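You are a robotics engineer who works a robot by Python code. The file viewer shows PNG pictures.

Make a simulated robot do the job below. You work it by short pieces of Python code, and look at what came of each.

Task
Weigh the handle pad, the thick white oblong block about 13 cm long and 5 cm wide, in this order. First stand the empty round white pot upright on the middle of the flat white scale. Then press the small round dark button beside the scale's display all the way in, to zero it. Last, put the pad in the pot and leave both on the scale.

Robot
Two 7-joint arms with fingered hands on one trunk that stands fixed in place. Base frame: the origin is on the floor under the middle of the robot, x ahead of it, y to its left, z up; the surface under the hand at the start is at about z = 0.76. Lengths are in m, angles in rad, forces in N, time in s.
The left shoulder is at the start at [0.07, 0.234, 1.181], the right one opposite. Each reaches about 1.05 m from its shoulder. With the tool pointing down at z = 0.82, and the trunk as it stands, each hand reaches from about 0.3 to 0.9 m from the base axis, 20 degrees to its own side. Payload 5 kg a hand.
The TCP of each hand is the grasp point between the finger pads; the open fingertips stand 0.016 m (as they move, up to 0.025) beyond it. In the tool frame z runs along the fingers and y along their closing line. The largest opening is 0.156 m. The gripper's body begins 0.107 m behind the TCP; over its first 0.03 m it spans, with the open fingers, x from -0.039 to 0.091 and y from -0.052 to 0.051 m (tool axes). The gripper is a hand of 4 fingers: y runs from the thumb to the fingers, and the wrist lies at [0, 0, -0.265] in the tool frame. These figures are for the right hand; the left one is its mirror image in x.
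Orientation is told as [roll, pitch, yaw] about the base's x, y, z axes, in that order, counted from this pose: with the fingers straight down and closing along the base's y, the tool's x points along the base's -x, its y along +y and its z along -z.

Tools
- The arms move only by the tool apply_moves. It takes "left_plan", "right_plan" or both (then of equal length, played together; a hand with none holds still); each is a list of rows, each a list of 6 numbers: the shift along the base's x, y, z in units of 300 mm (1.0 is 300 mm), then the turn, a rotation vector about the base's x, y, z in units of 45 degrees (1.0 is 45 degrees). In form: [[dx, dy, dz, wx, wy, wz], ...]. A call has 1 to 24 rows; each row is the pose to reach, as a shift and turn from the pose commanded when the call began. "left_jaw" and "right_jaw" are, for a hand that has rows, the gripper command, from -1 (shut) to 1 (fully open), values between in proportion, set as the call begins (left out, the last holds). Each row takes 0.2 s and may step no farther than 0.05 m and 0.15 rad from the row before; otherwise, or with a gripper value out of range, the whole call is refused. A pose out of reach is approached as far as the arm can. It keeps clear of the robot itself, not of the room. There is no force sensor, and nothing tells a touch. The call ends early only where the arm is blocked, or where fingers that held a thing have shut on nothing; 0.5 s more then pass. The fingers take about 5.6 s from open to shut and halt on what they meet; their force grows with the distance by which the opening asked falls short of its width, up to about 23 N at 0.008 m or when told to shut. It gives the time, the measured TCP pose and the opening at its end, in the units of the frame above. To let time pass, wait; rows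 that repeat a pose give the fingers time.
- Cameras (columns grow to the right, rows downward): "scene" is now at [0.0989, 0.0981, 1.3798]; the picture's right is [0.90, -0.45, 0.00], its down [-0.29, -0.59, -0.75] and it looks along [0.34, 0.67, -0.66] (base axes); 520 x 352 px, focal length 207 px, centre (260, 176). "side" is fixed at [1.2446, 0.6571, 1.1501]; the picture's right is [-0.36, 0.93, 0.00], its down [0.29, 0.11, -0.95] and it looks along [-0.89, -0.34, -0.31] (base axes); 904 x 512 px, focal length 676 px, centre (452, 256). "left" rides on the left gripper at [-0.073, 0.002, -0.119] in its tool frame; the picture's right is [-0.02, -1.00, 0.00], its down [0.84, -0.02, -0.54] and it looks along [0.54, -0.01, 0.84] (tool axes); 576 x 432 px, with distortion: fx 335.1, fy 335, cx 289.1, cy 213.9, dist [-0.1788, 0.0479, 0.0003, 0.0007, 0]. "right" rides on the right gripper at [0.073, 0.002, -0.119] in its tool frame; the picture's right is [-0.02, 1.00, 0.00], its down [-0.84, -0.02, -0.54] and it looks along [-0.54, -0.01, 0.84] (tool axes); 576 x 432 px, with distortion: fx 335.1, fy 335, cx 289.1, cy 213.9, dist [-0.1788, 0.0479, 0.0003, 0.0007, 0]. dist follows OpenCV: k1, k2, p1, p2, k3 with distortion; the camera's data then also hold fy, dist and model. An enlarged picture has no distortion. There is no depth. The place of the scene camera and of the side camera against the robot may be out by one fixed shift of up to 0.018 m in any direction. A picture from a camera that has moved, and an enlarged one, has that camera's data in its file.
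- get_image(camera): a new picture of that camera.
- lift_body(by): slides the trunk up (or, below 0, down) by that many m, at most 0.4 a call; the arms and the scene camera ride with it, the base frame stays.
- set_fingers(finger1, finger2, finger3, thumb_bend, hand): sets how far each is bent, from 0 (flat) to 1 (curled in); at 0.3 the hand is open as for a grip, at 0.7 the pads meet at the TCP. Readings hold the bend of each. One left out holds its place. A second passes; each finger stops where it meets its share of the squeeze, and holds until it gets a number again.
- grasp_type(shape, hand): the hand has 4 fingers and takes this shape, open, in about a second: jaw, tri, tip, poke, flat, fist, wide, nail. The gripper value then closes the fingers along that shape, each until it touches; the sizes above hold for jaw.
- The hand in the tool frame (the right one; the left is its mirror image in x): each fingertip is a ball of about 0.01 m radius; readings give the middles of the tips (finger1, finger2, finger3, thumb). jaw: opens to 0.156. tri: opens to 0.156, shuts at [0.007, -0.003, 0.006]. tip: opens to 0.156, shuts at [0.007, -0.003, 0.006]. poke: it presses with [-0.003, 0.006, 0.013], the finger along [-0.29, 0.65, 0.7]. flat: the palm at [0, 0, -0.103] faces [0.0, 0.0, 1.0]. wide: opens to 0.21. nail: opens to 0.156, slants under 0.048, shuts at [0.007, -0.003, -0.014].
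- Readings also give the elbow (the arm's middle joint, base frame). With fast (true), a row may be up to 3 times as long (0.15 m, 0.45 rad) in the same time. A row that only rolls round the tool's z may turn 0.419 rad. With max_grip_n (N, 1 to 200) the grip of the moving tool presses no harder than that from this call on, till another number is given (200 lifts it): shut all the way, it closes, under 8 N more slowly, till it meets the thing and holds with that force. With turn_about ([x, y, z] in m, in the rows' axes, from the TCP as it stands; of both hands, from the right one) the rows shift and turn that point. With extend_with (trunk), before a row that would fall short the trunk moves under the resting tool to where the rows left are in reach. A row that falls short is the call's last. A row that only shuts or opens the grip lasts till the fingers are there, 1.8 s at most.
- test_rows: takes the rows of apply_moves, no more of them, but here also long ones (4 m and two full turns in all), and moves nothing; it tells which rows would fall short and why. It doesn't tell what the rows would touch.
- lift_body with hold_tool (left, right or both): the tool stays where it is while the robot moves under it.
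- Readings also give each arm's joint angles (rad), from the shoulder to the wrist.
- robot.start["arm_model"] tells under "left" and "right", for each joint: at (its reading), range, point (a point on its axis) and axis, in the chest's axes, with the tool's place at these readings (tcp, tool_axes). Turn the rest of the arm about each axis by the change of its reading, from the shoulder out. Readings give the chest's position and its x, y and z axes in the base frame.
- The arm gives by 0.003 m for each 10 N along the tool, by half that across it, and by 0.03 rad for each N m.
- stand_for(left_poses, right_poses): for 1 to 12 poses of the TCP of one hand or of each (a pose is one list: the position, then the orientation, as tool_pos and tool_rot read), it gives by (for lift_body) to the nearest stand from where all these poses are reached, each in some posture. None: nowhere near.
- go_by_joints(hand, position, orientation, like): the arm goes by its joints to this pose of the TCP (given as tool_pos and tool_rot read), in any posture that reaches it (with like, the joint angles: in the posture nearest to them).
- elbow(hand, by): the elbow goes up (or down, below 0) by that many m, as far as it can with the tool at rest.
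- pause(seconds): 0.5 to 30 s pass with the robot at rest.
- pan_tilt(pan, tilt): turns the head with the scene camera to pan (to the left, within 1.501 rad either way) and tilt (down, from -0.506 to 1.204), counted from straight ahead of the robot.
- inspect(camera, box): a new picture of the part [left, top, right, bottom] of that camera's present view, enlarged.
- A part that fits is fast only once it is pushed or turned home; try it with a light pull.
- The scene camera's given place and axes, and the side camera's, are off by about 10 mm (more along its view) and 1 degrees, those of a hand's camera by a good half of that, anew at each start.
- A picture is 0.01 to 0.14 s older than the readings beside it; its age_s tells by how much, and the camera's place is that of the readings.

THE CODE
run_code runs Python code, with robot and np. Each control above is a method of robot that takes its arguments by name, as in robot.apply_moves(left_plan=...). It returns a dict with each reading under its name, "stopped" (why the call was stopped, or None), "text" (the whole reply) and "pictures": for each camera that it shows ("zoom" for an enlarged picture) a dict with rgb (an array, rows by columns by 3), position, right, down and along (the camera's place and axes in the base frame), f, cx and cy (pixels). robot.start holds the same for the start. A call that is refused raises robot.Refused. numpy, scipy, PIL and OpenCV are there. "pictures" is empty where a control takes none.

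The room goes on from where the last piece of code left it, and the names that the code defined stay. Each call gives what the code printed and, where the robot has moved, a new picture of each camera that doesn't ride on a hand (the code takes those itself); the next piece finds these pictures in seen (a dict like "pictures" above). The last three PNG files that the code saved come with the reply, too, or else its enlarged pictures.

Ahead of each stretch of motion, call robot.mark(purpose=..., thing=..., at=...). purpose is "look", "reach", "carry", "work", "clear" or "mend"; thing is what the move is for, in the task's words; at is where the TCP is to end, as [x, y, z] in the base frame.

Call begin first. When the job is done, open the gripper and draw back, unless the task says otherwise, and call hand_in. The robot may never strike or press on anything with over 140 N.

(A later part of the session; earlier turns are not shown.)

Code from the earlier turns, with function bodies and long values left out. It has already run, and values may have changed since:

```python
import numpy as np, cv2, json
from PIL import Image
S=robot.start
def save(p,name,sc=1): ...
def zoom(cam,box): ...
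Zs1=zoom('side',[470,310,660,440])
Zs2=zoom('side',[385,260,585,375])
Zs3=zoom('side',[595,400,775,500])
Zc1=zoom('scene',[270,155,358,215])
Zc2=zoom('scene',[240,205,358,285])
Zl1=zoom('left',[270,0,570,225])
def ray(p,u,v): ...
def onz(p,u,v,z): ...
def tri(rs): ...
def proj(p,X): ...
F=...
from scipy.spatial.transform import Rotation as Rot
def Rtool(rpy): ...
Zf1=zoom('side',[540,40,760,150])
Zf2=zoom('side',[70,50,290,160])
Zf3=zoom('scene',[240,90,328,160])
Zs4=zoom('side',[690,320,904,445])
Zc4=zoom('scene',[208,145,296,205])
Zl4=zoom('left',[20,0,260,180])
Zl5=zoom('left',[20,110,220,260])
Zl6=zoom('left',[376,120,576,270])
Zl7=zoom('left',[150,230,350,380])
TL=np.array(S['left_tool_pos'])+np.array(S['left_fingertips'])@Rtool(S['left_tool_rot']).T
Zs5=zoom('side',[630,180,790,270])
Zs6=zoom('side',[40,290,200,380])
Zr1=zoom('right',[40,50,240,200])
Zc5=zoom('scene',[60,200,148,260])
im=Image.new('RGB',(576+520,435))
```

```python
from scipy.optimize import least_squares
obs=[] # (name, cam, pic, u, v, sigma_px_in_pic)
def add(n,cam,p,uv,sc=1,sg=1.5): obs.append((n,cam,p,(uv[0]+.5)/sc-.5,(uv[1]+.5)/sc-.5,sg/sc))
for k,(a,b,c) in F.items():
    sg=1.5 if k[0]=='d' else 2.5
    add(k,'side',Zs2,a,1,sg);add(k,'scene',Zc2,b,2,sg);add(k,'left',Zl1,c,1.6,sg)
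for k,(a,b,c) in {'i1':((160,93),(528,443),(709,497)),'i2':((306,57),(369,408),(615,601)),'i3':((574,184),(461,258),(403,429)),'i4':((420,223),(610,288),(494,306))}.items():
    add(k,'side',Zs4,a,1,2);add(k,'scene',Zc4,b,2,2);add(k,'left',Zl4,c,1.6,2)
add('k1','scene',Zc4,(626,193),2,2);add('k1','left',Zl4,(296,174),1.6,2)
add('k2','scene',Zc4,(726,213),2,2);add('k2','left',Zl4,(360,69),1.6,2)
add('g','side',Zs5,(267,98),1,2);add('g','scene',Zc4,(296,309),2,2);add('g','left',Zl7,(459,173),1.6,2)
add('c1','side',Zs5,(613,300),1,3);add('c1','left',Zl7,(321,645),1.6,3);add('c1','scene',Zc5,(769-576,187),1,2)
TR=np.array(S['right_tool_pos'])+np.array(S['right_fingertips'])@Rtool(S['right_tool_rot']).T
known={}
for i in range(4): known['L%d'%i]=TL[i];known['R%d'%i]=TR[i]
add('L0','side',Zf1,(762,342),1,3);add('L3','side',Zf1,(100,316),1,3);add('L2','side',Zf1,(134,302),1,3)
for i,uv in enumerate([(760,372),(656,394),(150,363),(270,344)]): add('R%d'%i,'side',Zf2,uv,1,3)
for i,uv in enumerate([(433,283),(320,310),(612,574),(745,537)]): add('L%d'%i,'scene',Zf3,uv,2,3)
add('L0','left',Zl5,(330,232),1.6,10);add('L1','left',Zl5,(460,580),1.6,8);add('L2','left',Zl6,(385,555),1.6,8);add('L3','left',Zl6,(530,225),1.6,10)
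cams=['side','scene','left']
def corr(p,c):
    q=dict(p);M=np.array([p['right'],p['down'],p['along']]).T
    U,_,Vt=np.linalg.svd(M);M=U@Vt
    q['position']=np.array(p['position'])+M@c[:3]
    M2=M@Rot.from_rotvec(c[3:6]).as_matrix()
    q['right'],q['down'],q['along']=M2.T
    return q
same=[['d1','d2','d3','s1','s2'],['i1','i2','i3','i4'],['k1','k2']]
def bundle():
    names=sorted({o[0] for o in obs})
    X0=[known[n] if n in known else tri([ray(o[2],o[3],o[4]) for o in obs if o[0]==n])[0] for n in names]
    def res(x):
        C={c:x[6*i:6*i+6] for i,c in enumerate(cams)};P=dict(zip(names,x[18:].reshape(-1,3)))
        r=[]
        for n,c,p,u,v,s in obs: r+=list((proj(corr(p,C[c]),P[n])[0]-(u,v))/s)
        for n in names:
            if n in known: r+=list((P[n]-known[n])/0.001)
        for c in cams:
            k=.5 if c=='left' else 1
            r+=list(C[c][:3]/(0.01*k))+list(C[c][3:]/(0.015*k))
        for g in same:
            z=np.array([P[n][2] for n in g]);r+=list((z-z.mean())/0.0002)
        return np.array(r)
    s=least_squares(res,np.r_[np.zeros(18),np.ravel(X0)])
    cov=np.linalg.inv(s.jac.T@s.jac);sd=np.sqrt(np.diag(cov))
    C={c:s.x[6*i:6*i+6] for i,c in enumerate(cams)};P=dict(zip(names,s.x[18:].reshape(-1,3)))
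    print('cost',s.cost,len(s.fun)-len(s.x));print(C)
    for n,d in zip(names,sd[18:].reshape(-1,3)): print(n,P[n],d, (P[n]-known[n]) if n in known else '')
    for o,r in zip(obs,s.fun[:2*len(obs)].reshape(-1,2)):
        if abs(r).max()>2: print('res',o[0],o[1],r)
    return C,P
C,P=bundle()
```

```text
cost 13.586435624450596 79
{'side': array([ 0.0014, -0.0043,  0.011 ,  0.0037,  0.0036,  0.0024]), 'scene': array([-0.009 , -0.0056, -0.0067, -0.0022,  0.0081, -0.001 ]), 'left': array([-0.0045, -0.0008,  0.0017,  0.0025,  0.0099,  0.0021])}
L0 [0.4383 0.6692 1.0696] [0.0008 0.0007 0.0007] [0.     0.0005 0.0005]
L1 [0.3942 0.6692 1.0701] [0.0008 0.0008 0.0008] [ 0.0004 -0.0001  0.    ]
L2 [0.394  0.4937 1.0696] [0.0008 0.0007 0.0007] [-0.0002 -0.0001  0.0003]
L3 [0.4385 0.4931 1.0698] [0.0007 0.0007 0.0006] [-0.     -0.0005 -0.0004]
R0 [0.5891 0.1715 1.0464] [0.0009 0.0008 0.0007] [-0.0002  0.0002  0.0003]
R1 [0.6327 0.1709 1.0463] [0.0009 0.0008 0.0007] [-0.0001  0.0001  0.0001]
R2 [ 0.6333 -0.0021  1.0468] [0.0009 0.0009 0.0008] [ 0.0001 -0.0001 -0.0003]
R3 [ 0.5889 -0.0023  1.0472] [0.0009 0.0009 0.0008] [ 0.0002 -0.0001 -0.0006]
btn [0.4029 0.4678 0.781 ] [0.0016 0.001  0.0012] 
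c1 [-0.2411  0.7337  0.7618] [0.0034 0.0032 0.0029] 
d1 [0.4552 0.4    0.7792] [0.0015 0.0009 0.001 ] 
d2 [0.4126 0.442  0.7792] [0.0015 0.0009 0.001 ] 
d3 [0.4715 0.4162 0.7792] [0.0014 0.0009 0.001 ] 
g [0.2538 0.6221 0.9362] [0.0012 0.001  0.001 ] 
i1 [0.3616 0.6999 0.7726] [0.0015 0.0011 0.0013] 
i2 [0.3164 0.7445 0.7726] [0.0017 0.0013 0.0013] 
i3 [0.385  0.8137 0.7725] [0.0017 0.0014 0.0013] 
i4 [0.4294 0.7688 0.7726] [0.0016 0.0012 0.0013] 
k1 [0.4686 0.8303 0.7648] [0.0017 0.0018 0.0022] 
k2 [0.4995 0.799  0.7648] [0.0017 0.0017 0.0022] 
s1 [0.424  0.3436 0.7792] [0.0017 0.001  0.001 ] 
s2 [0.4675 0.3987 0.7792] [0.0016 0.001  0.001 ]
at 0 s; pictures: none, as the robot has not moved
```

```python
cs=lambda p:corr(p,C['side']);cc=lambda p:corr(p,C['scene']);cl=lambda p:corr(p,C['left'])
def rr(p,uv,sc=1): return ray(p,(uv[0]+.5)/sc-.5,(uv[1]+.5)/sc-.5)
def oz(r,z): return r[0]+r[1]*(z-r[0][2])/r[1][2]
inner=[rr(cs(Zs1),uv) for uv in [(169,190),(400,83),(715,225),(300,90),(550,101),(650,146),(200,133)]]+[rr(cc(Zc1),uv,2) for uv in [(303,360),(480,241),(759,428),(600,258),(700,322),(380,263)]]
outer=[rr(cs(Zs1),uv) for uv in [(151,185),(400,70),(734,222),(480,333),(600,101)]]+[rr(cc(Zc1),uv,2) for uv in [(291,360),(480,228),(774,428),(580,563)]]+[rr(cl(Zl1),uv,1.6) for uv in [(200,160),(421,2),(5,2),(320,122),(80,115)]]
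def f(x):
    return [np.linalg.norm(oz(r,x[2])[:2]-x[:2])-x[3] for r in inner]+[np.linalg.norm(oz(r,x[2])[:2]-x[:2])-x[4] for r in outer]
s=least_squares(f,[.54,.5,.81,.075,.08]);print(s.x,s.fun);pot=s.x
bi=[rr(cs(Zs1),uv) for uv in [(400,233),(240,271),(630,303),(550,257),(300,245)]]+[rr(cc(Zc1),uv,2) for uv in [(470,352),(325,423),(696,515),(600,383),(670,445)]]+[rr(cl(Zl1),uv,1.6) for uv in [(190,114),(47,2),(346,2)]]
s=least_squares(lambda x:[np.linalg.norm(oz(r,x[2])[:2]-x[:2])-x[3] for r in bi],[.54,.5,.77,.06]);print(s.x,s.fun)
for r in [rr(cs(Zs1),uv) for uv in [(480,477),(660,410),(205,378)]]+[rr(cc(Zc1),uv,2) for uv in [(550,633),(660,598)]]: print(np.linalg.norm(oz(r,.761)[:2]-pot[:2]))
# pad
print('pad',tri([rr(cs(Zs3),(661,136)),rr(cc(Zc1),(270,163),2)]),tri([rr(cs(Zs3),(797,240)),rr(cc(Zc1),(302,109),2)]),tri([rr(cs(Zs3),(222,373)),rr(cc(Zc1),(610,194),2)]))
print([oz(rr(cs(Zs3),uv),.761) for uv in [(103,303),(222,423),(795,293)]])
def top(p,z,c,half=.15,res=.0004):
    n=int(2*half/res);g=(np.arange(n)-n/2)*res
    X,Y=np.meshgrid(c[0]+g,c[1]-g)
    uv=proj(p,np.c_[X.ravel(),Y.ravel(),np.full(X.size,z)]).astype(np.float32)
    return cv2.remap(np.asarray(p['rgb']).astype(np.uint8),uv[:,0].reshape(n,n),uv[:,1].reshape(n,n),cv2.INTER_LINEAR)
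Image.fromarray(top(cc(Zc2),.7792,(.39,.37))).save('a.png')
Image.fromarray(top(cl(Zl1),.7792,(.39,.37))).save('b.png')
Image.fromarray(top(cs(Zs3),.774,(.63,.62),.1,.00025)).save('c.png')
```

```text
[0.5542 0.5277 0.8103 0.0745 0.0811] [ 0.0015 -0.0018  0.0014  0.0003 -0.0011 -0.0025  0.0001  0.0018 -0.0004
  0.0011  0.0011 -0.0013 -0.0002 -0.0001  0.0014 -0.0002 -0.0008  0.0021
 -0.0007  0.0002 -0.0007 -0.0009  0.0001 -0.0008 -0.0004  0.0003  0.0003]
[0.5541 0.5277 0.7625 0.0661] [-0.0004 -0.0002 -0.0002  0.0006 -0.0002 -0.0001 -0.0002 -0.0003  0.001
 -0.0005  0.0005 -0.0005  0.0006]
0.06880899444237112
0.06808316249089064
0.06860921998215833
0.06755951806950473
0.06742565608424932
pad (array([0.5709, 0.7034, 0.7725]), [0.0002, 0.0002]) (array([0.6021, 0.7272, 0.7729]), [0.0003, 0.0003]) (array([0.6817, 0.6282, 0.7716]), [0.0001, 0.0001])
[array([0.6518, 0.6036, 0.761 ]), array([0.6816, 0.629 , 0.761 ]), array([0.6013, 0.7286, 0.761 ])]
at 0 s; pictures: a.png, b.png, c.png
```

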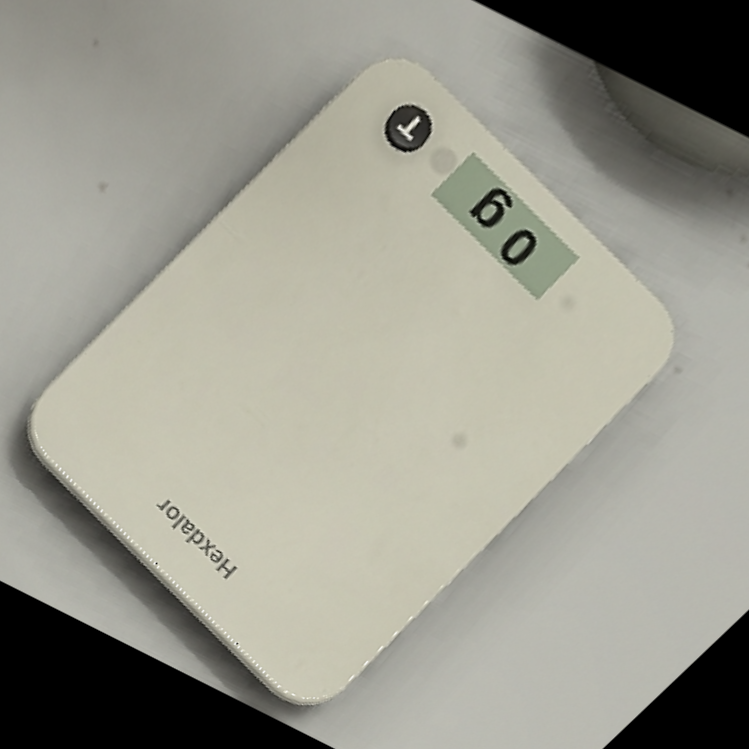

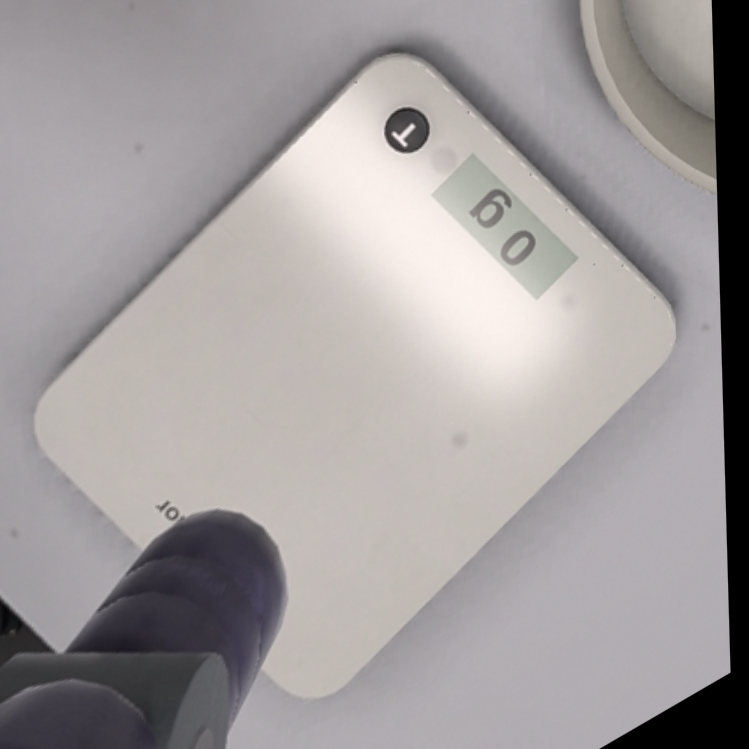

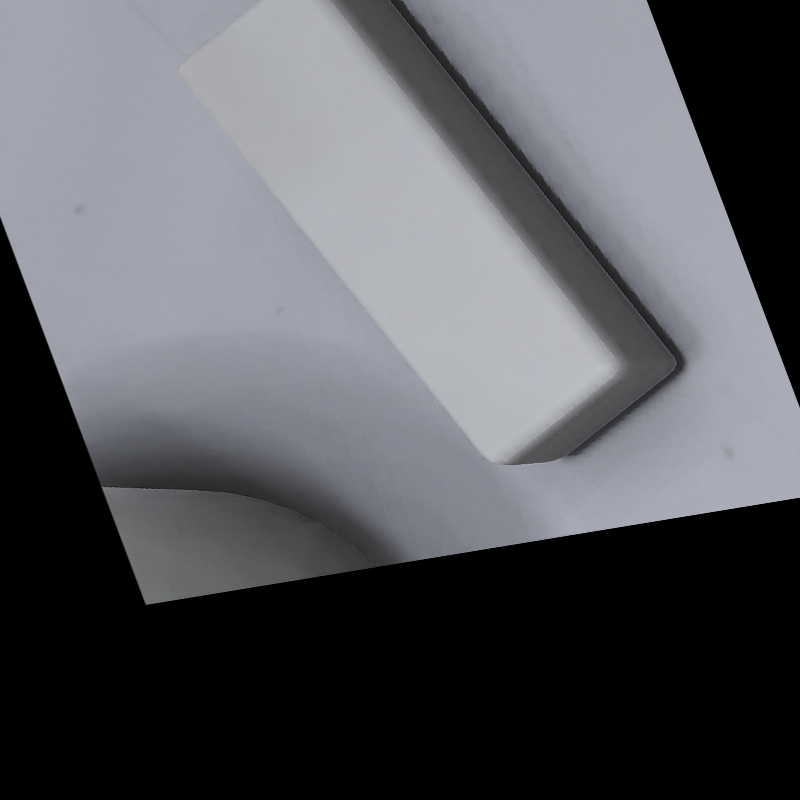

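```python
save(zoom('scene',[290,70,430,165]),'a.png',2)
save(zoom('scene',[170,85,300,175]),'b.png',2)
cur={'p':np.array(S['left_tool_pos']),'R':Rtool(S['left_tool_rot'])}
def row(p,R,ref=None):
    ref=ref or cur
    return list(map(float,np.r_[(np.array(p)-ref['p'])/.3,Rot.from_matrix(R@ref['R'].T).as_rotvec()/(np.pi/4)]))
Y=lambda d:Rtool([0,0,np.radians(d)])
for yw in (0,-25,-50):
    rows=[row(p,Y(y)) for p,y in [((.554,.528,.88),yw),((.554,.528,.795),yw),((.554,.528,.85),yw),((.38,.367,.85),yw),((.38,.367,.813),yw),((.38,.367,.9),yw),((.627,.666,.85),-51),((.627,.666,.778),-51),((.627,.666,.88),-51),((.38,.367,.88),-51),((.38,.367,.8),-51)]]
    print(yw,robot.test_rows(left_plan=rows)['text'])
```

```text
0 every row is in reach
left fingertips at the last pose, as now bent (base frame): [[0.464, 0.405, 0.794], [0.436, 0.439, 0.794], [0.299, 0.329, 0.794], [0.327, 0.294, 0.794]]
-25 every row is in reach
left fingertips at the last pose, as now bent (base frame): [[0.464, 0.405, 0.794], [0.436, 0.439, 0.794], [0.299, 0.329, 0.794], [0.327, 0.294, 0.794]]
-50 every row is in reach
left fingertips at the last pose, as now bent (base frame): [[0.464, 0.405, 0.794], [0.436, 0.439, 0.794], [0.299, 0.329, 0.794], [0.327, 0.294, 0.794]]
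at 0 s; pictures: scene, side, a.png, b.png
```

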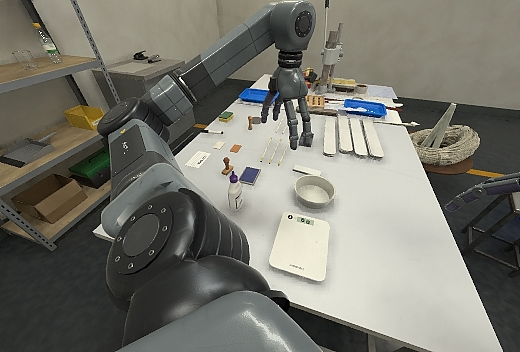

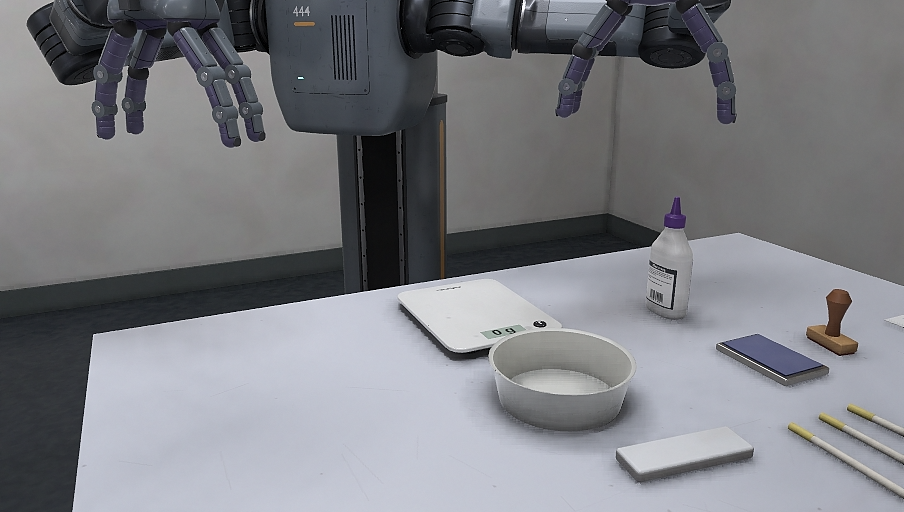

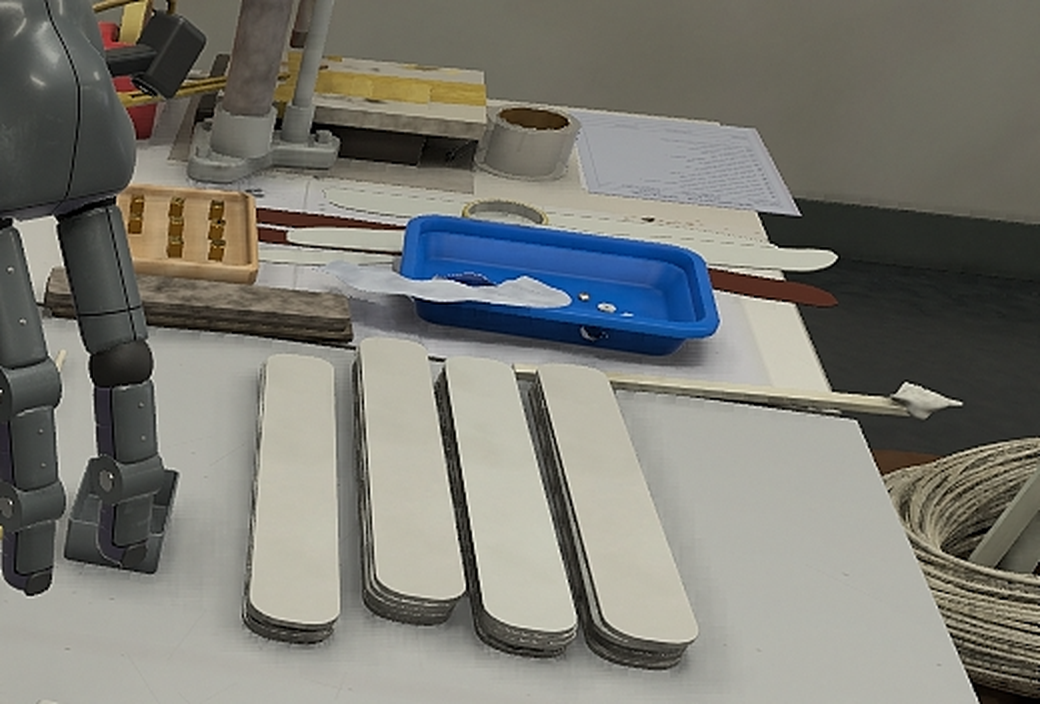

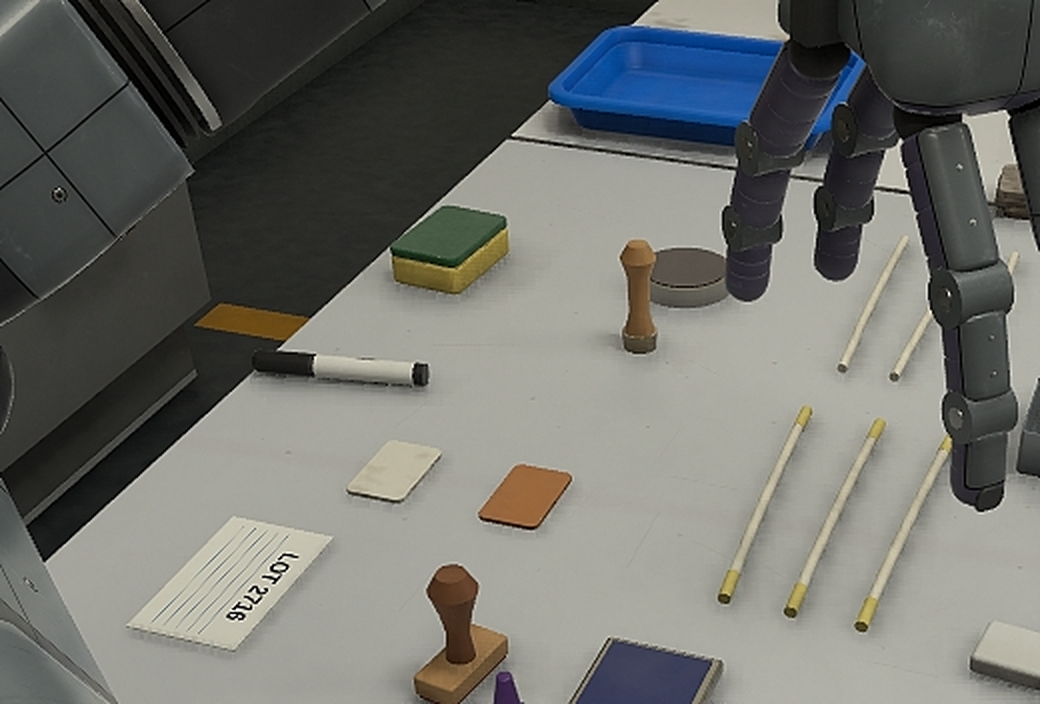

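```python
from scipy.spatial.transform import Slerp
from math import comb
def bez(pts,n=400):
    pts=np.array(pts,float);k=len(pts)-1;t=np.linspace(0,1,n)[:,None]
    return sum(comb(k,i)*t**i*(1-t)**(k-i)*pts[i] for i in range(k+1))
def plan(ctrl,R,n,rot_end=0.8,rot_start=0.0):
    B=bez([cur['p']]+list(ctrl));d=np.r_[0,np.cumsum(np.linalg.norm(np.diff(B,axis=0),axis=1))]
    t=np.arange(1,n+1)/n;s=(1-np.cos(np.pi*t))/2
    Pp=np.c_[[np.interp(s*d[-1],d,B[:,i]) for i in range(3)]].T
    tr=np.clip((t-rot_start)/(rot_end-rot_start),0,1);sr=(1-np.cos(np.pi*tr))/2
    Rs=Slerp([0,1],Rot.from_matrix([cur['R'],R]))(sr).as_matrix()
    return list(zip(Pp,Rs))
def tips(r): return np.array(r['left_tool_pos'])+np.array(r['left_fingertips'])@Rtool(r['left_tool_rot']).T
def show(r):
    for k in ('stopped','t','left_tool_pos','left_tool_rot','left_finger_gap','left_bend','left_fingertips','left_joint angles','left_elbow','chest position'): print(k,r.get(k))
    print('tips',tips(r))
def go(pl,**kw):
    global last
    rows=[row(p,R) for p,R in pl]
    last=robot.apply_moves(left_plan=rows,**kw)
    cur['p'],cur['R']=np.array(pl[-1][0]),pl[-1][1]
    show(last)
    if last['stopped']: print(last['text'])
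    return last
G=np.array([0.5541,0.5277,0.802])
robot.mark(purpose='reach',thing='the empty round white pot',at=G.tolist())
r=robot.grasp_type(shape='wide',hand='left');show(r)
pl=plan([(.53,.537,1.02),(G[0],G[1],.96),(G[0],G[1],.92),G],Y(-25),13,0.7)
r=go(pl)
L1=robot.get_image(camera='left')['pictures']['left'];save(L1,'a.png',1.6)
Z=zoom('side',[430,250,730,450]);save(Z,'b.png')
```

```text
stopped None
t 0.9
left_tool_pos [0.4161, 0.5812, 1.0755]
left_tool_rot [0.0, -0.001, 0.0]
left_finger_gap 0.2064
left_bend [0.07, 0.07, 0.07, 0.0]
left_fingertips [[-0.0222, 0.1146, -0.0111], [0.0212, 0.115, -0.0111], [0.0216, -0.1148, -0.0105], [-0.0218, -0.1148, -0.0136]]
left_joint angles [-1.114, 1.36, 1.555, 1.707, -1.609, 2.011, -1.655]
left_elbow [0.0345, 0.5863, 1.1623]
chest position [0.0007, 0.0013, 1.1799]
tips [[0.4383 0.6958 1.0866]
 [0.3949 0.6962 1.0866]
 [0.3945 0.4664 1.086 ]
 [0.4379 0.4664 1.0891]]
stopped None
t 4.0
left_tool_pos [0.5556, 0.5275, 0.8008]
left_tool_rot [-0.002, 0.004, -0.432]
left_finger_gap 0.2086
left_bend [0.07, 0.07, 0.07, 0.0]
left_fingertips [[-0.0222, 0.1146, -0.0111], [0.0212, 0.115, -0.0111], [0.0216, -0.1148, -0.0105], [-0.0221, -0.1139, -0.0149]]
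left_joint angles [-0.89, 1.808, 0.497, 1.475, -1.37, 1.19, -1.984]
left_elbow [0.1644, 0.5707, 1.2202]
chest position [0.0007, 0.0013, 1.18]
tips [[0.6238 0.6223 0.8116]
 [0.5845 0.6408 0.8118]
 [0.488  0.4323 0.8116]
 [0.528  0.4148 0.8158]]
at 4 s; pictures: scene, side, a.png, b.png
```

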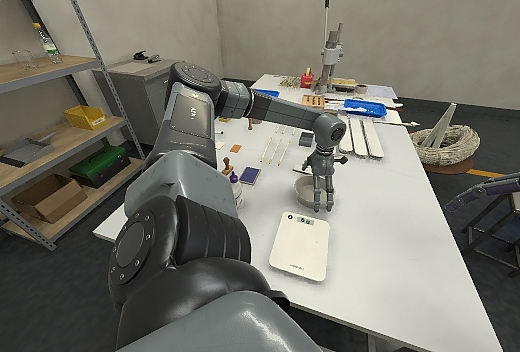

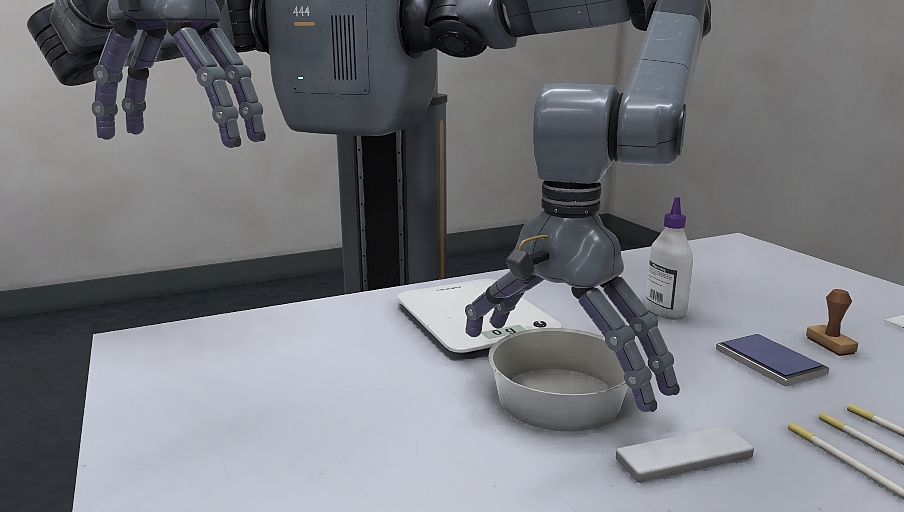

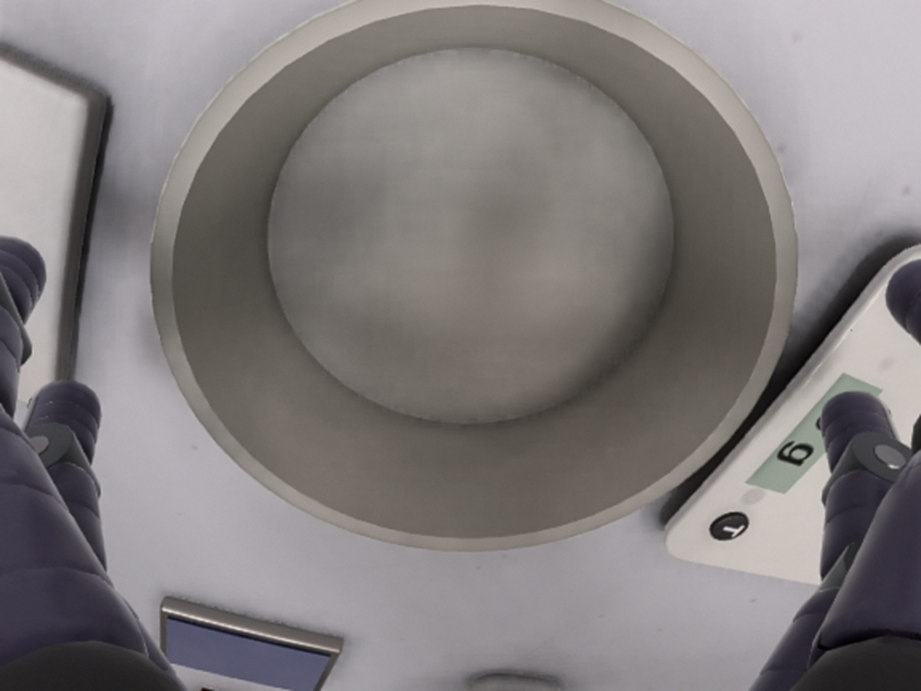

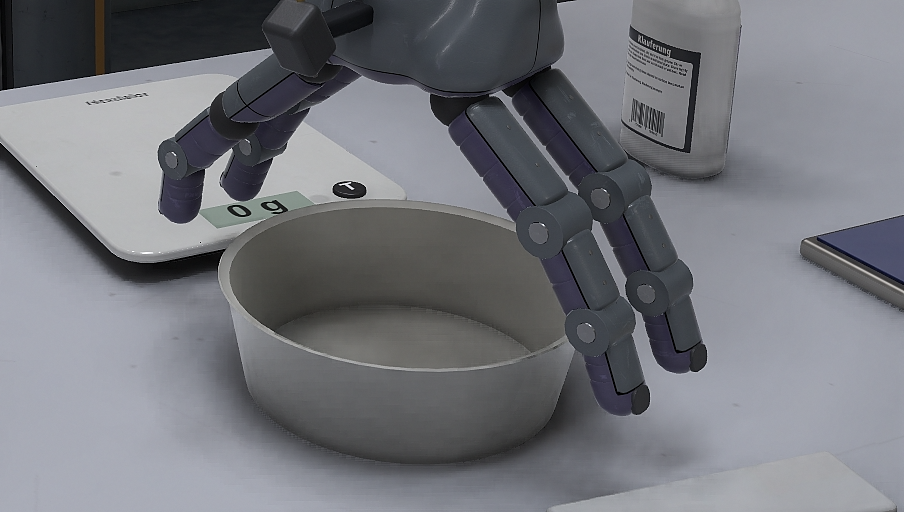

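```python
q=cl(L1)
o2=[rr(q,uv,1.6) for uv in [(150,270),(798,262),(475,551),(350,1),(606,1),(230,456),(700,469)]]
i2=[rr(q,uv,1.6) for uv in [(173,270),(776,265),(475,538),(475,5)]]
b2=[rr(q,uv,1.6) for uv in [(268,236),(674,232),(475,47),(472,423)]]
for nm,rs,z in (('outer',o2,.8103),('inner',i2,.811),('bottom',b2,.7625)):
    s=least_squares(lambda x:[np.linalg.norm(oz(r,z)[:2]-x[:2])-x[2] for r in rs],[.54,.5,.06]);print(nm,s.x,s.fun)
for nm,rs in (('outer',o2+outer),('inner',i2+inner),('bottom',b2+bi)):
    s=least_squares(lambda x:[np.linalg.norm(oz(r,x[3])[:2]-x[:2])-x[2] for r in rs],[.54,.5,.06,.8]);print(nm,s.x,np.std(s.fun))
print(proj(q,P['btn'])*1.6,proj(q,P['d2'])*1.6,proj(q,P['d3'])*1.6,proj(q,P['i4'])*1.6,proj(q,P['i1'])*1.6)
```

```text
outer [0.5544 0.529  0.0811] [ 0.0001 -0.0003  0.      0.0002 -0.     -0.0002  0.0003]
inner [0.5561 0.5285 0.0745] [-0.0002 -0.0002  0.0001  0.0002]
bottom [0.555  0.529  0.0659] [-0.0001 -0.0001  0.0001  0.0001]
outer [0.5543 0.5282 0.0808 0.8109] 0.0006175912340336611
inner [0.5544 0.5277 0.0757 0.8091] 0.0009209468064239214
bottom [0.5439 0.5209 0.0535 0.799 ] 0.01588401125239862
[[733.2745 528.9418]] [[787.0221 494.104 ]] [[847.7013 373.839 ]] [[171.0825 617.6073]] [[332.6863 655.5757]]
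at 4 s; pictures: none, as the robot has not moved
```

```python
r=go([(cur['p'],cur['R'])],left_jaw=-1,max_grip_n=10)
L2=robot.get_image(camera='left')['pictures']['left'];save(L2,'a.png',1.6)
Z=zoom('side',[430,250,730,450]);save(Z,'b.png')
```

```text
stopped None
t 7.0
left_tool_pos [0.5558, 0.5272, 0.8012]
left_tool_rot [-0.002, 0.003, -0.432]
left_finger_gap 0.1485
left_bend [0.33, 0.33, 0.32, 0.31]
left_fingertips [[-0.0218, 0.0822, 0.0068], [0.0226, 0.0811, 0.0067], [0.0216, -0.0835, 0.0063], [-0.0218, -0.0852, 0.0068]]
left_joint angles [-0.89, 1.806, 0.497, 1.475, -1.372, 1.19, -1.984]
left_elbow [0.1657, 0.5712, 1.2186]
chest position [0.0007, 0.0013, 1.18]
tips [[0.61   0.5927 0.7942]
 [0.5692 0.6103 0.7944]
 [0.5012 0.4604 0.7951]
 [0.5399 0.4407 0.7945]]
at 7 s; pictures: scene, side, a.png, b.png
```

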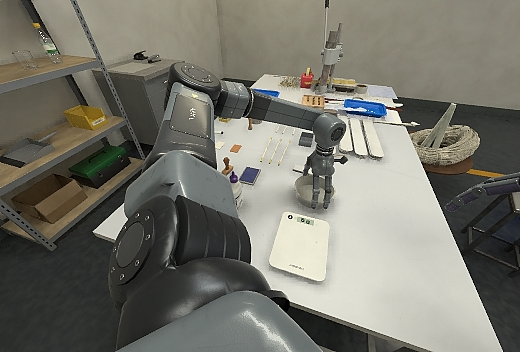

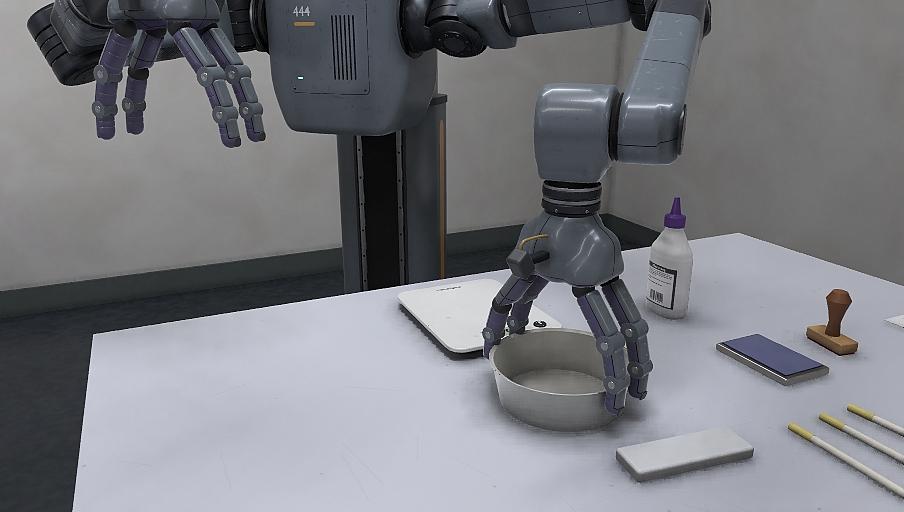

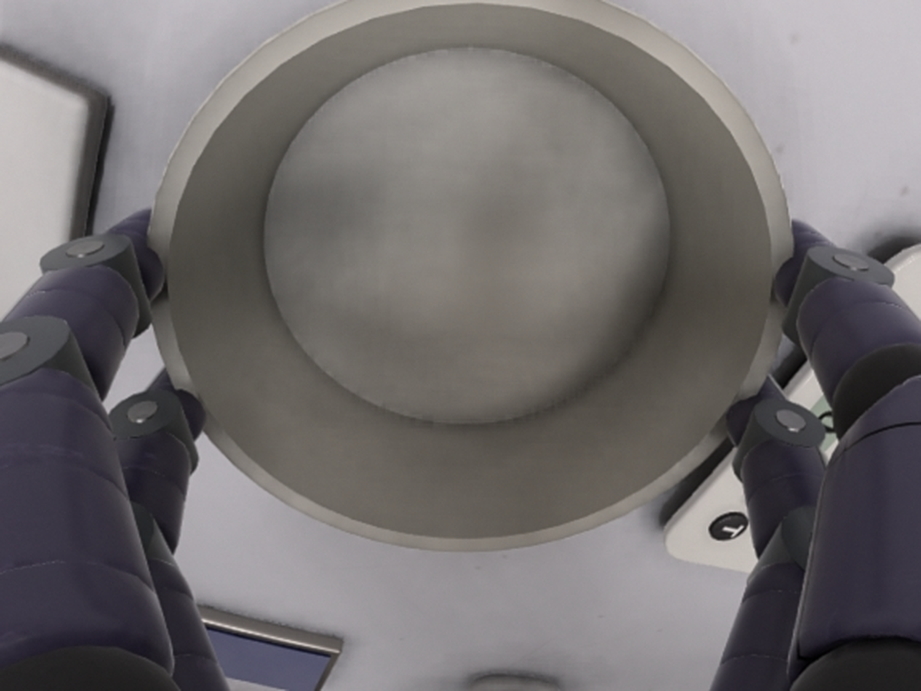

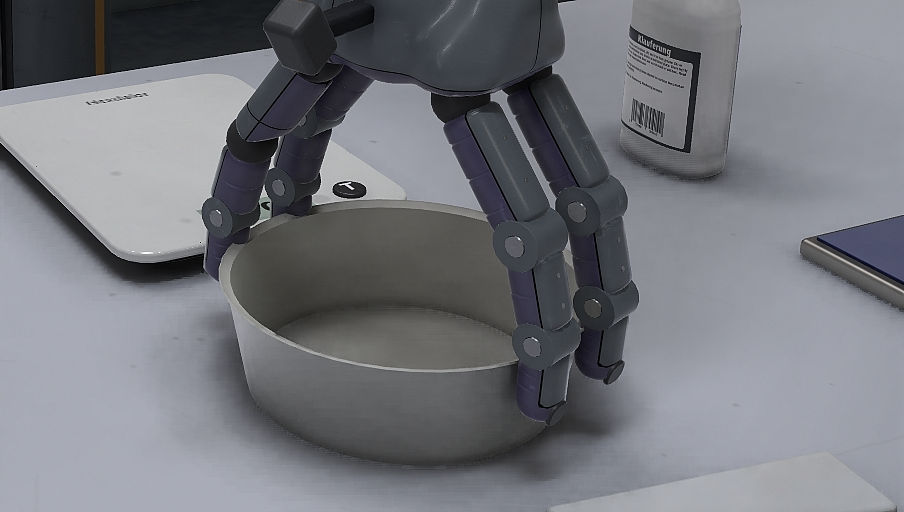

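```python
D=G+np.array([-0.1755,-0.1635,0.018])
robot.mark(purpose='carry',thing='the empty round white pot',at=D.tolist())
pl=plan([G+(0,0,.085),D+(0,0,.075),D+(0,0,.007)],cur['R'],14)
r=go(pl)
L3=robot.get_image(camera='left')['pictures']['left'];save(L3,'a.png',1.6)
Zs7=zoom('side',[385,230,585,365]);save(Zs7,'b.png')
Zc7=zoom('scene',[240,200,358,285]);save(Zc7,'c.png',2)
```

```text
stopped None
t 10.2
left_tool_pos [0.38, 0.3654, 0.8282]
left_tool_rot [0.0, 0.001, -0.435]
left_finger_gap 0.1485
left_bend [0.33, 0.33, 0.32, 0.31]
left_fingertips [[-0.0218, 0.0822, 0.0068], [0.0226, 0.0811, 0.0067], [0.0216, -0.0835, 0.0063], [-0.0218, -0.0852, 0.0068]]
left_joint angles [-0.745, 1.159, 0.635, 2.248, -1.897, 1.642, -1.604]
left_elbow [0.0076, 0.5623, 1.0722]
chest position [0.0007, 0.0013, 1.1799]
tips [[0.4344 0.4308 0.8214]
 [0.3937 0.4485 0.8215]
 [0.3252 0.2988 0.8219]
 [0.3639 0.279  0.8214]]
at 10 s; pictures: scene, side, a.png, b.png, c.png
```

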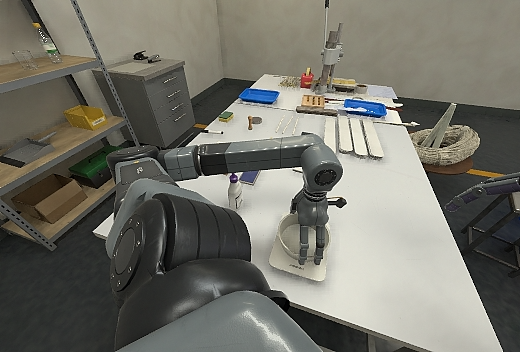

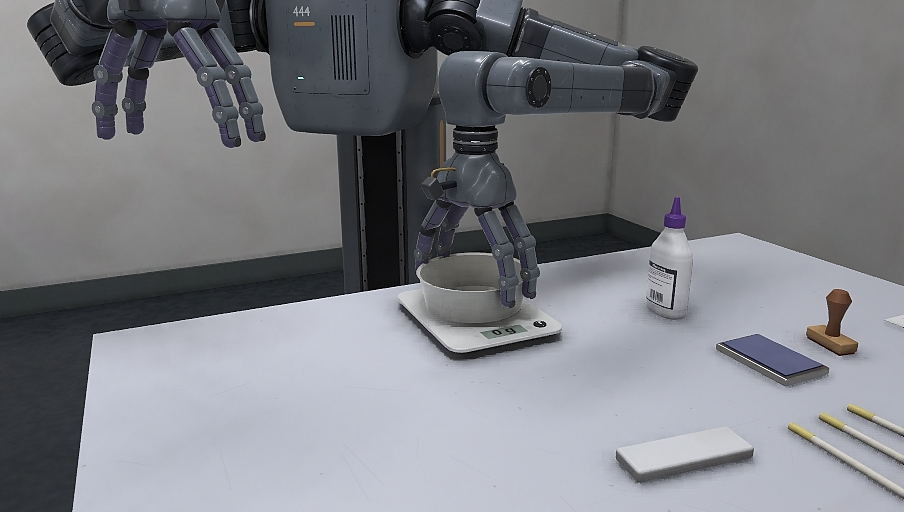

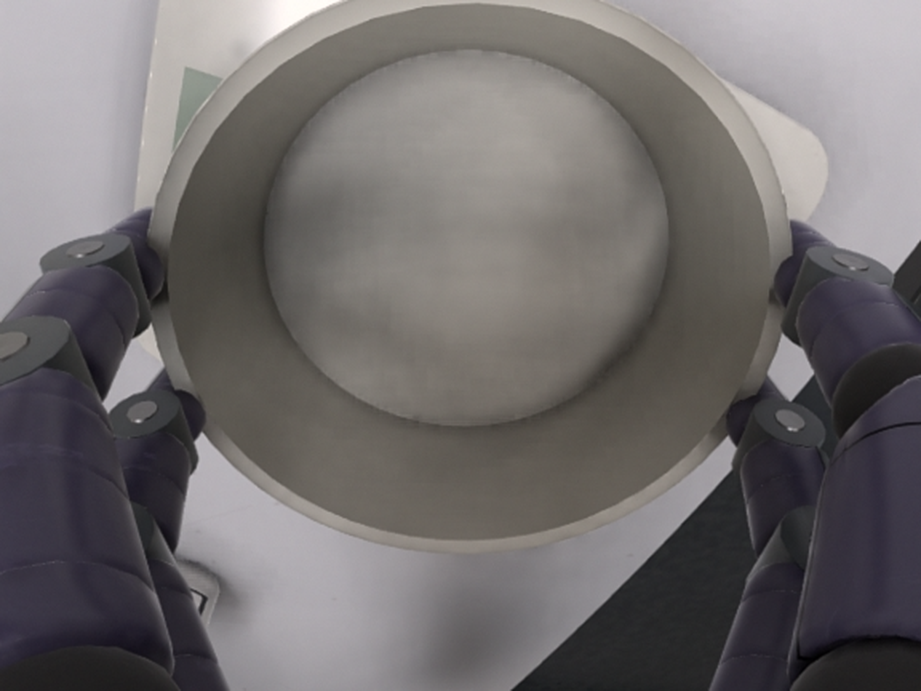

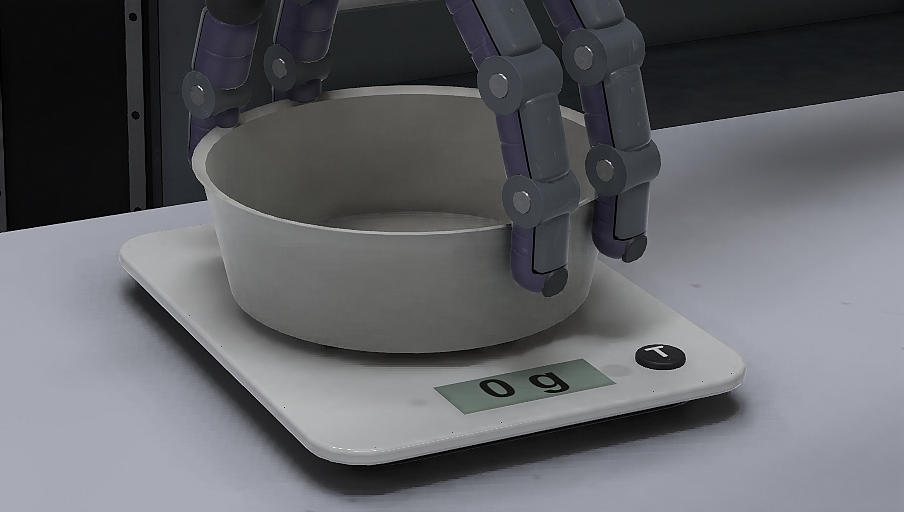

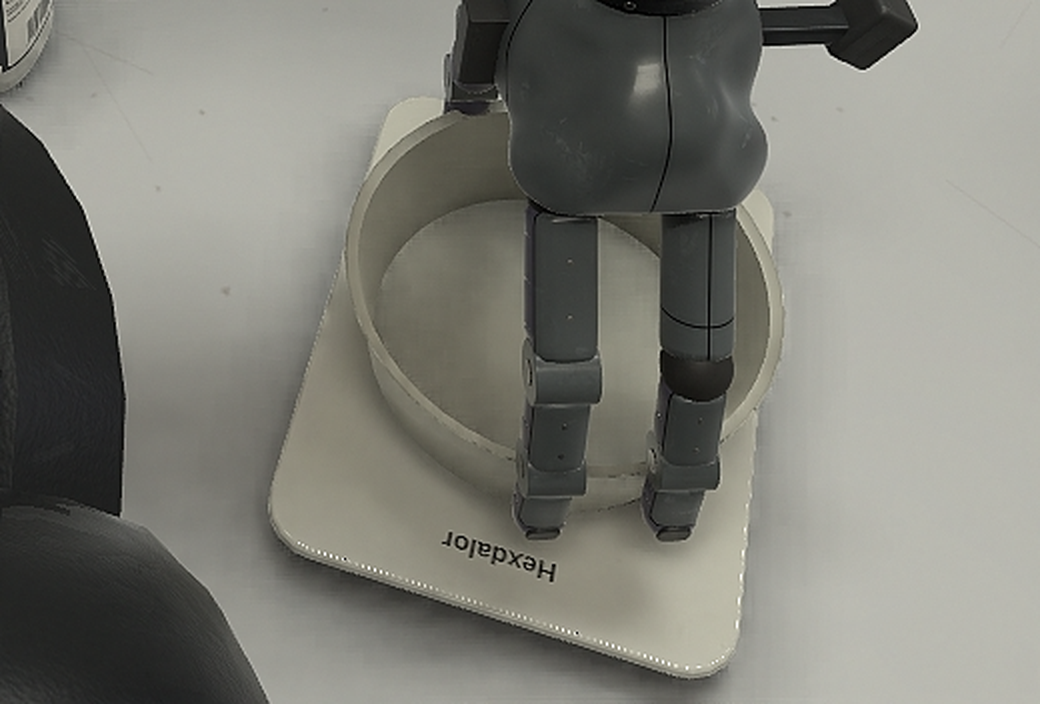

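```python
r=go(plan([cur['p']+(0,0,-.0083)],cur['R'],2))
Z=zoom('side',[385,230,585,365]);save(Z,'b.png')
```

```text
stopped None
t 10.9
left_tool_pos [0.381, 0.3644, 0.8203]
left_tool_rot [-0.002, 0.001, -0.435]
left_finger_gap 0.1485
left_bend [0.33, 0.33, 0.32, 0.31]
left_fingertips [[-0.0218, 0.0822, 0.0068], [0.0226, 0.0811, 0.0067], [0.0216, -0.0835, 0.0063], [-0.0218, -0.0852, 0.0068]]
left_joint angles [-0.749, 1.161, 0.62, 2.243, -1.908, 1.627, -1.604]
left_elbow [0.0076, 0.5623, 1.0722]
chest position [0.0007, 0.0013, 1.1799]
tips [[0.4354 0.4297 0.8133]
 [0.3947 0.4475 0.8135]
 [0.3262 0.2978 0.8142]
 [0.3649 0.2779 0.8136]]
at 11 s; pictures: scene, side, b.png
```

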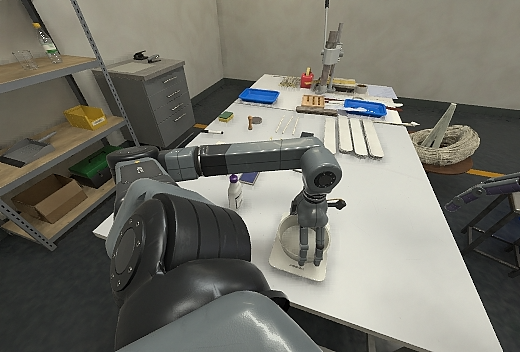

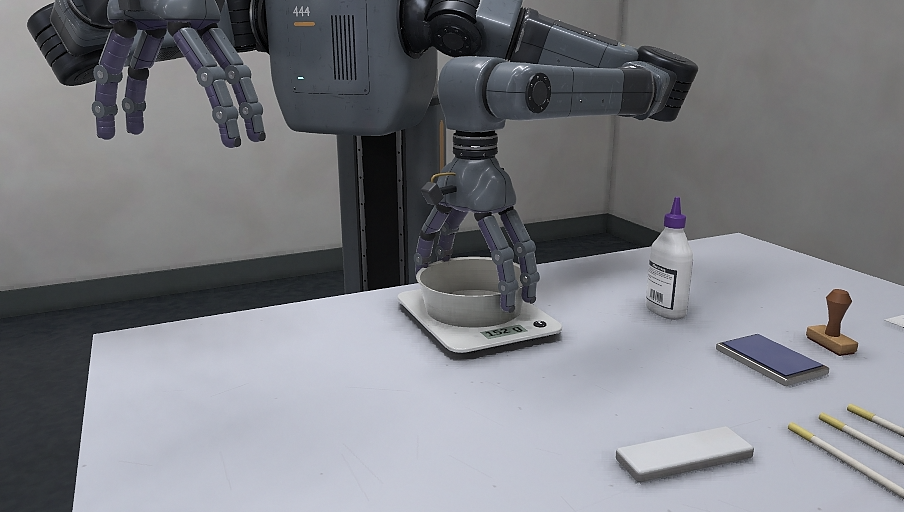

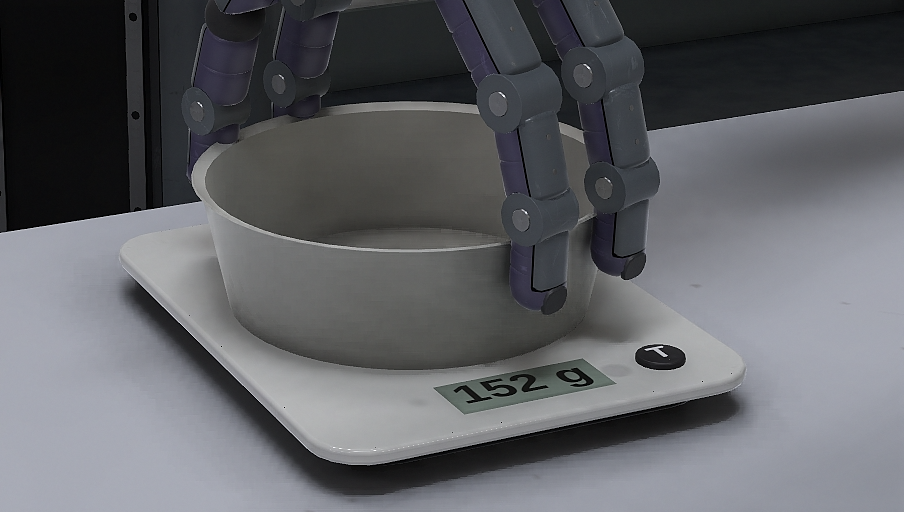

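```python
robot.mark(purpose='clear',thing='the empty round white pot',at=cur['p'].tolist())
r=go([(cur['p'],cur['R'])],left_jaw=0.70,max_grip_n=200)
th=np.array(r['left_fingertips'][3])
off=np.array([0.0017,0.0003,0.0005]) # measured minus commanded
Rp=Y(-51)
BT=np.array([0.4029,0.4682,0.7815])
touch=BT+(0,0,.010)-Rp@th-off
print(touch)
if r['left_finger_gap']>0.17:
    robot.mark(purpose='reach',thing="the small round dark button beside the scale's display",at=(touch+off).tolist())
    p0=cur['p'].copy()
    pl=plan([p0+(0,0,.05),p0+(0,0,.085),touch+(0,0,.115),touch+(0,0,.075),touch+(0,0,.010)],Rp,14,0.75,0.25)
    ft=np.array(r['left_fingertips'])
    for p,R in pl:
        T=p+off+ft@R.T;rad=np.linalg.norm(T[:,:2]-(0.3808,0.3672),axis=1)
        print(p,np.hypot(np.maximum(abs(rad-.078)-.003,0),T[:,2]-.829)-.01)
```

```text
stopped None
t 12.4
left_tool_pos [0.3807, 0.3642, 0.8202]
left_tool_rot [-0.002, -0.001, -0.435]
left_finger_gap 0.1786
left_bend [0.21, 0.22, 0.21, 0.16]
left_fingertips [[-0.0226, 0.0994, 0.0002], [0.0223, 0.0991, 0.0008], [0.022, -0.0983, -0.0008], [-0.022, -0.0984, -0.0014]]
left_joint angles [-0.749, 1.161, 0.62, 2.244, -1.908, 1.627, -1.604]
left_elbow [0.0076, 0.5623, 1.0722]
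chest position [0.0007, 0.0013, 1.1799]
tips [[0.4431 0.4448 0.8198]
 [0.4022 0.4635 0.8192]
 [0.3193 0.2843 0.8212]
 [0.3592 0.2657 0.8218]]
[0.4638 0.5469 0.7896]
[0.3786 0.3642 0.8224] [0.0096 0.0091 0.0128 0.0131]
[0.3788 0.3646 0.8333] [0.0095 0.0087 0.0125 0.013 ]
[0.3805 0.3682 0.8503] [0.0214 0.0205 0.0188 0.0195]
[0.3867 0.3816 0.868 ] [0.0441 0.0433 0.0304 0.031 ]
[0.3974 0.4045 0.8798] [0.0701 0.0698 0.0439 0.0447]
[0.4103 0.4322 0.8856] [0.0971 0.0984 0.0574 0.0639]
[0.4241 0.4618 0.8862] [0.1239 0.1279 0.0557 0.0822]
[0.4378 0.4912 0.8816] [0.1489 0.1563 0.044  0.0556]
[0.4502 0.5176 0.8709] [0.1704 0.1808 0.0385 0.0341]
[0.4591 0.5367 0.8529] [0.1856 0.198  0.0407 0.0181]
[0.4629 0.545  0.8316] [0.1927 0.2057 0.0426 0.0108]
[0.4637 0.5467 0.8142] [0.1951 0.2081 0.0459 0.0157]
[0.4638 0.5469 0.8033] [0.1964 0.2093 0.0496 0.0227]
[0.4638 0.5469 0.7996] [0.1968 0.2098 0.0512 0.0255]
at 12 s; pictures: scene, side
```

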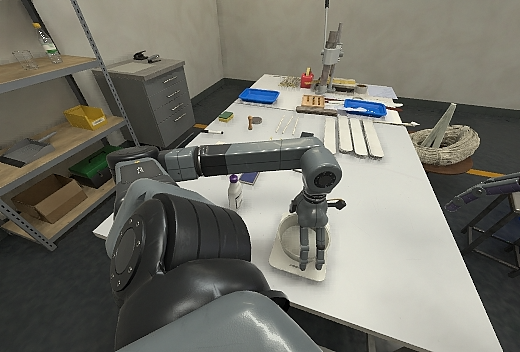

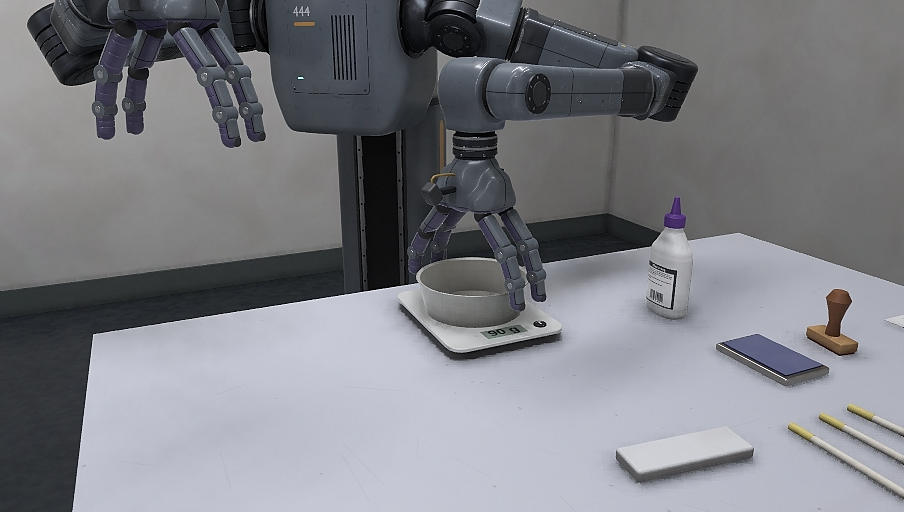

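```python
L4=robot.get_image(camera='left')['pictures']['left']
r=go(pl)
L5=robot.get_image(camera='left')['pictures']['left'];save(L5,'a.png',1.6)
Zs8=zoom('side',[455,265,605,350]);save(Zs8,'b.png')
Zc8=zoom('scene',[255,185,343,245]);save(Zc8,'c.png',2)
T=tips(r)[3]
print('side',proj(cs(Zs8),T),proj(cs(Zs8),BT),'scene',proj(cc(Zc8),T)*2,proj(cc(Zc8),BT)*2,'left',proj(cl(L5),T)*1.6,proj(cl(L5),BT)*1.6)
```

```text
stopped None
t 15.6
left_tool_pos [0.4653, 0.547, 0.7986]
left_tool_rot [0.0, 0.003, -0.884]
left_finger_gap 0.1787
left_bend [0.21, 0.22, 0.21, 0.17]
left_fingertips [[-0.0226, 0.0994, 0.0002], [0.0223, 0.0991, 0.0008], [0.022, -0.0983, -0.0008], [-0.022, -0.0984, -0.0014]]
left_joint angles [-0.703, 1.319, 0.597, 1.709, -1.782, 1.48, -2.464]
left_elbow [0.0495, 0.578, 1.1101]
chest position [0.0007, 0.0013, 1.1798]
tips [[0.5565 0.5926 0.7983]
 [0.5278 0.6271 0.7979]
 [0.3753 0.5017 0.7995]
 [0.4032 0.4676 0.7999]]
side [[514.6213 273.9336]] [[514.3214 349.8071]] scene [[424.4278 334.3394]] [[416.4328 370.871 ]] left [[850.5065 273.4818]] [[811.6495 247.0758]]
at 16 s; pictures: scene, side, a.png, b.png, c.png
```

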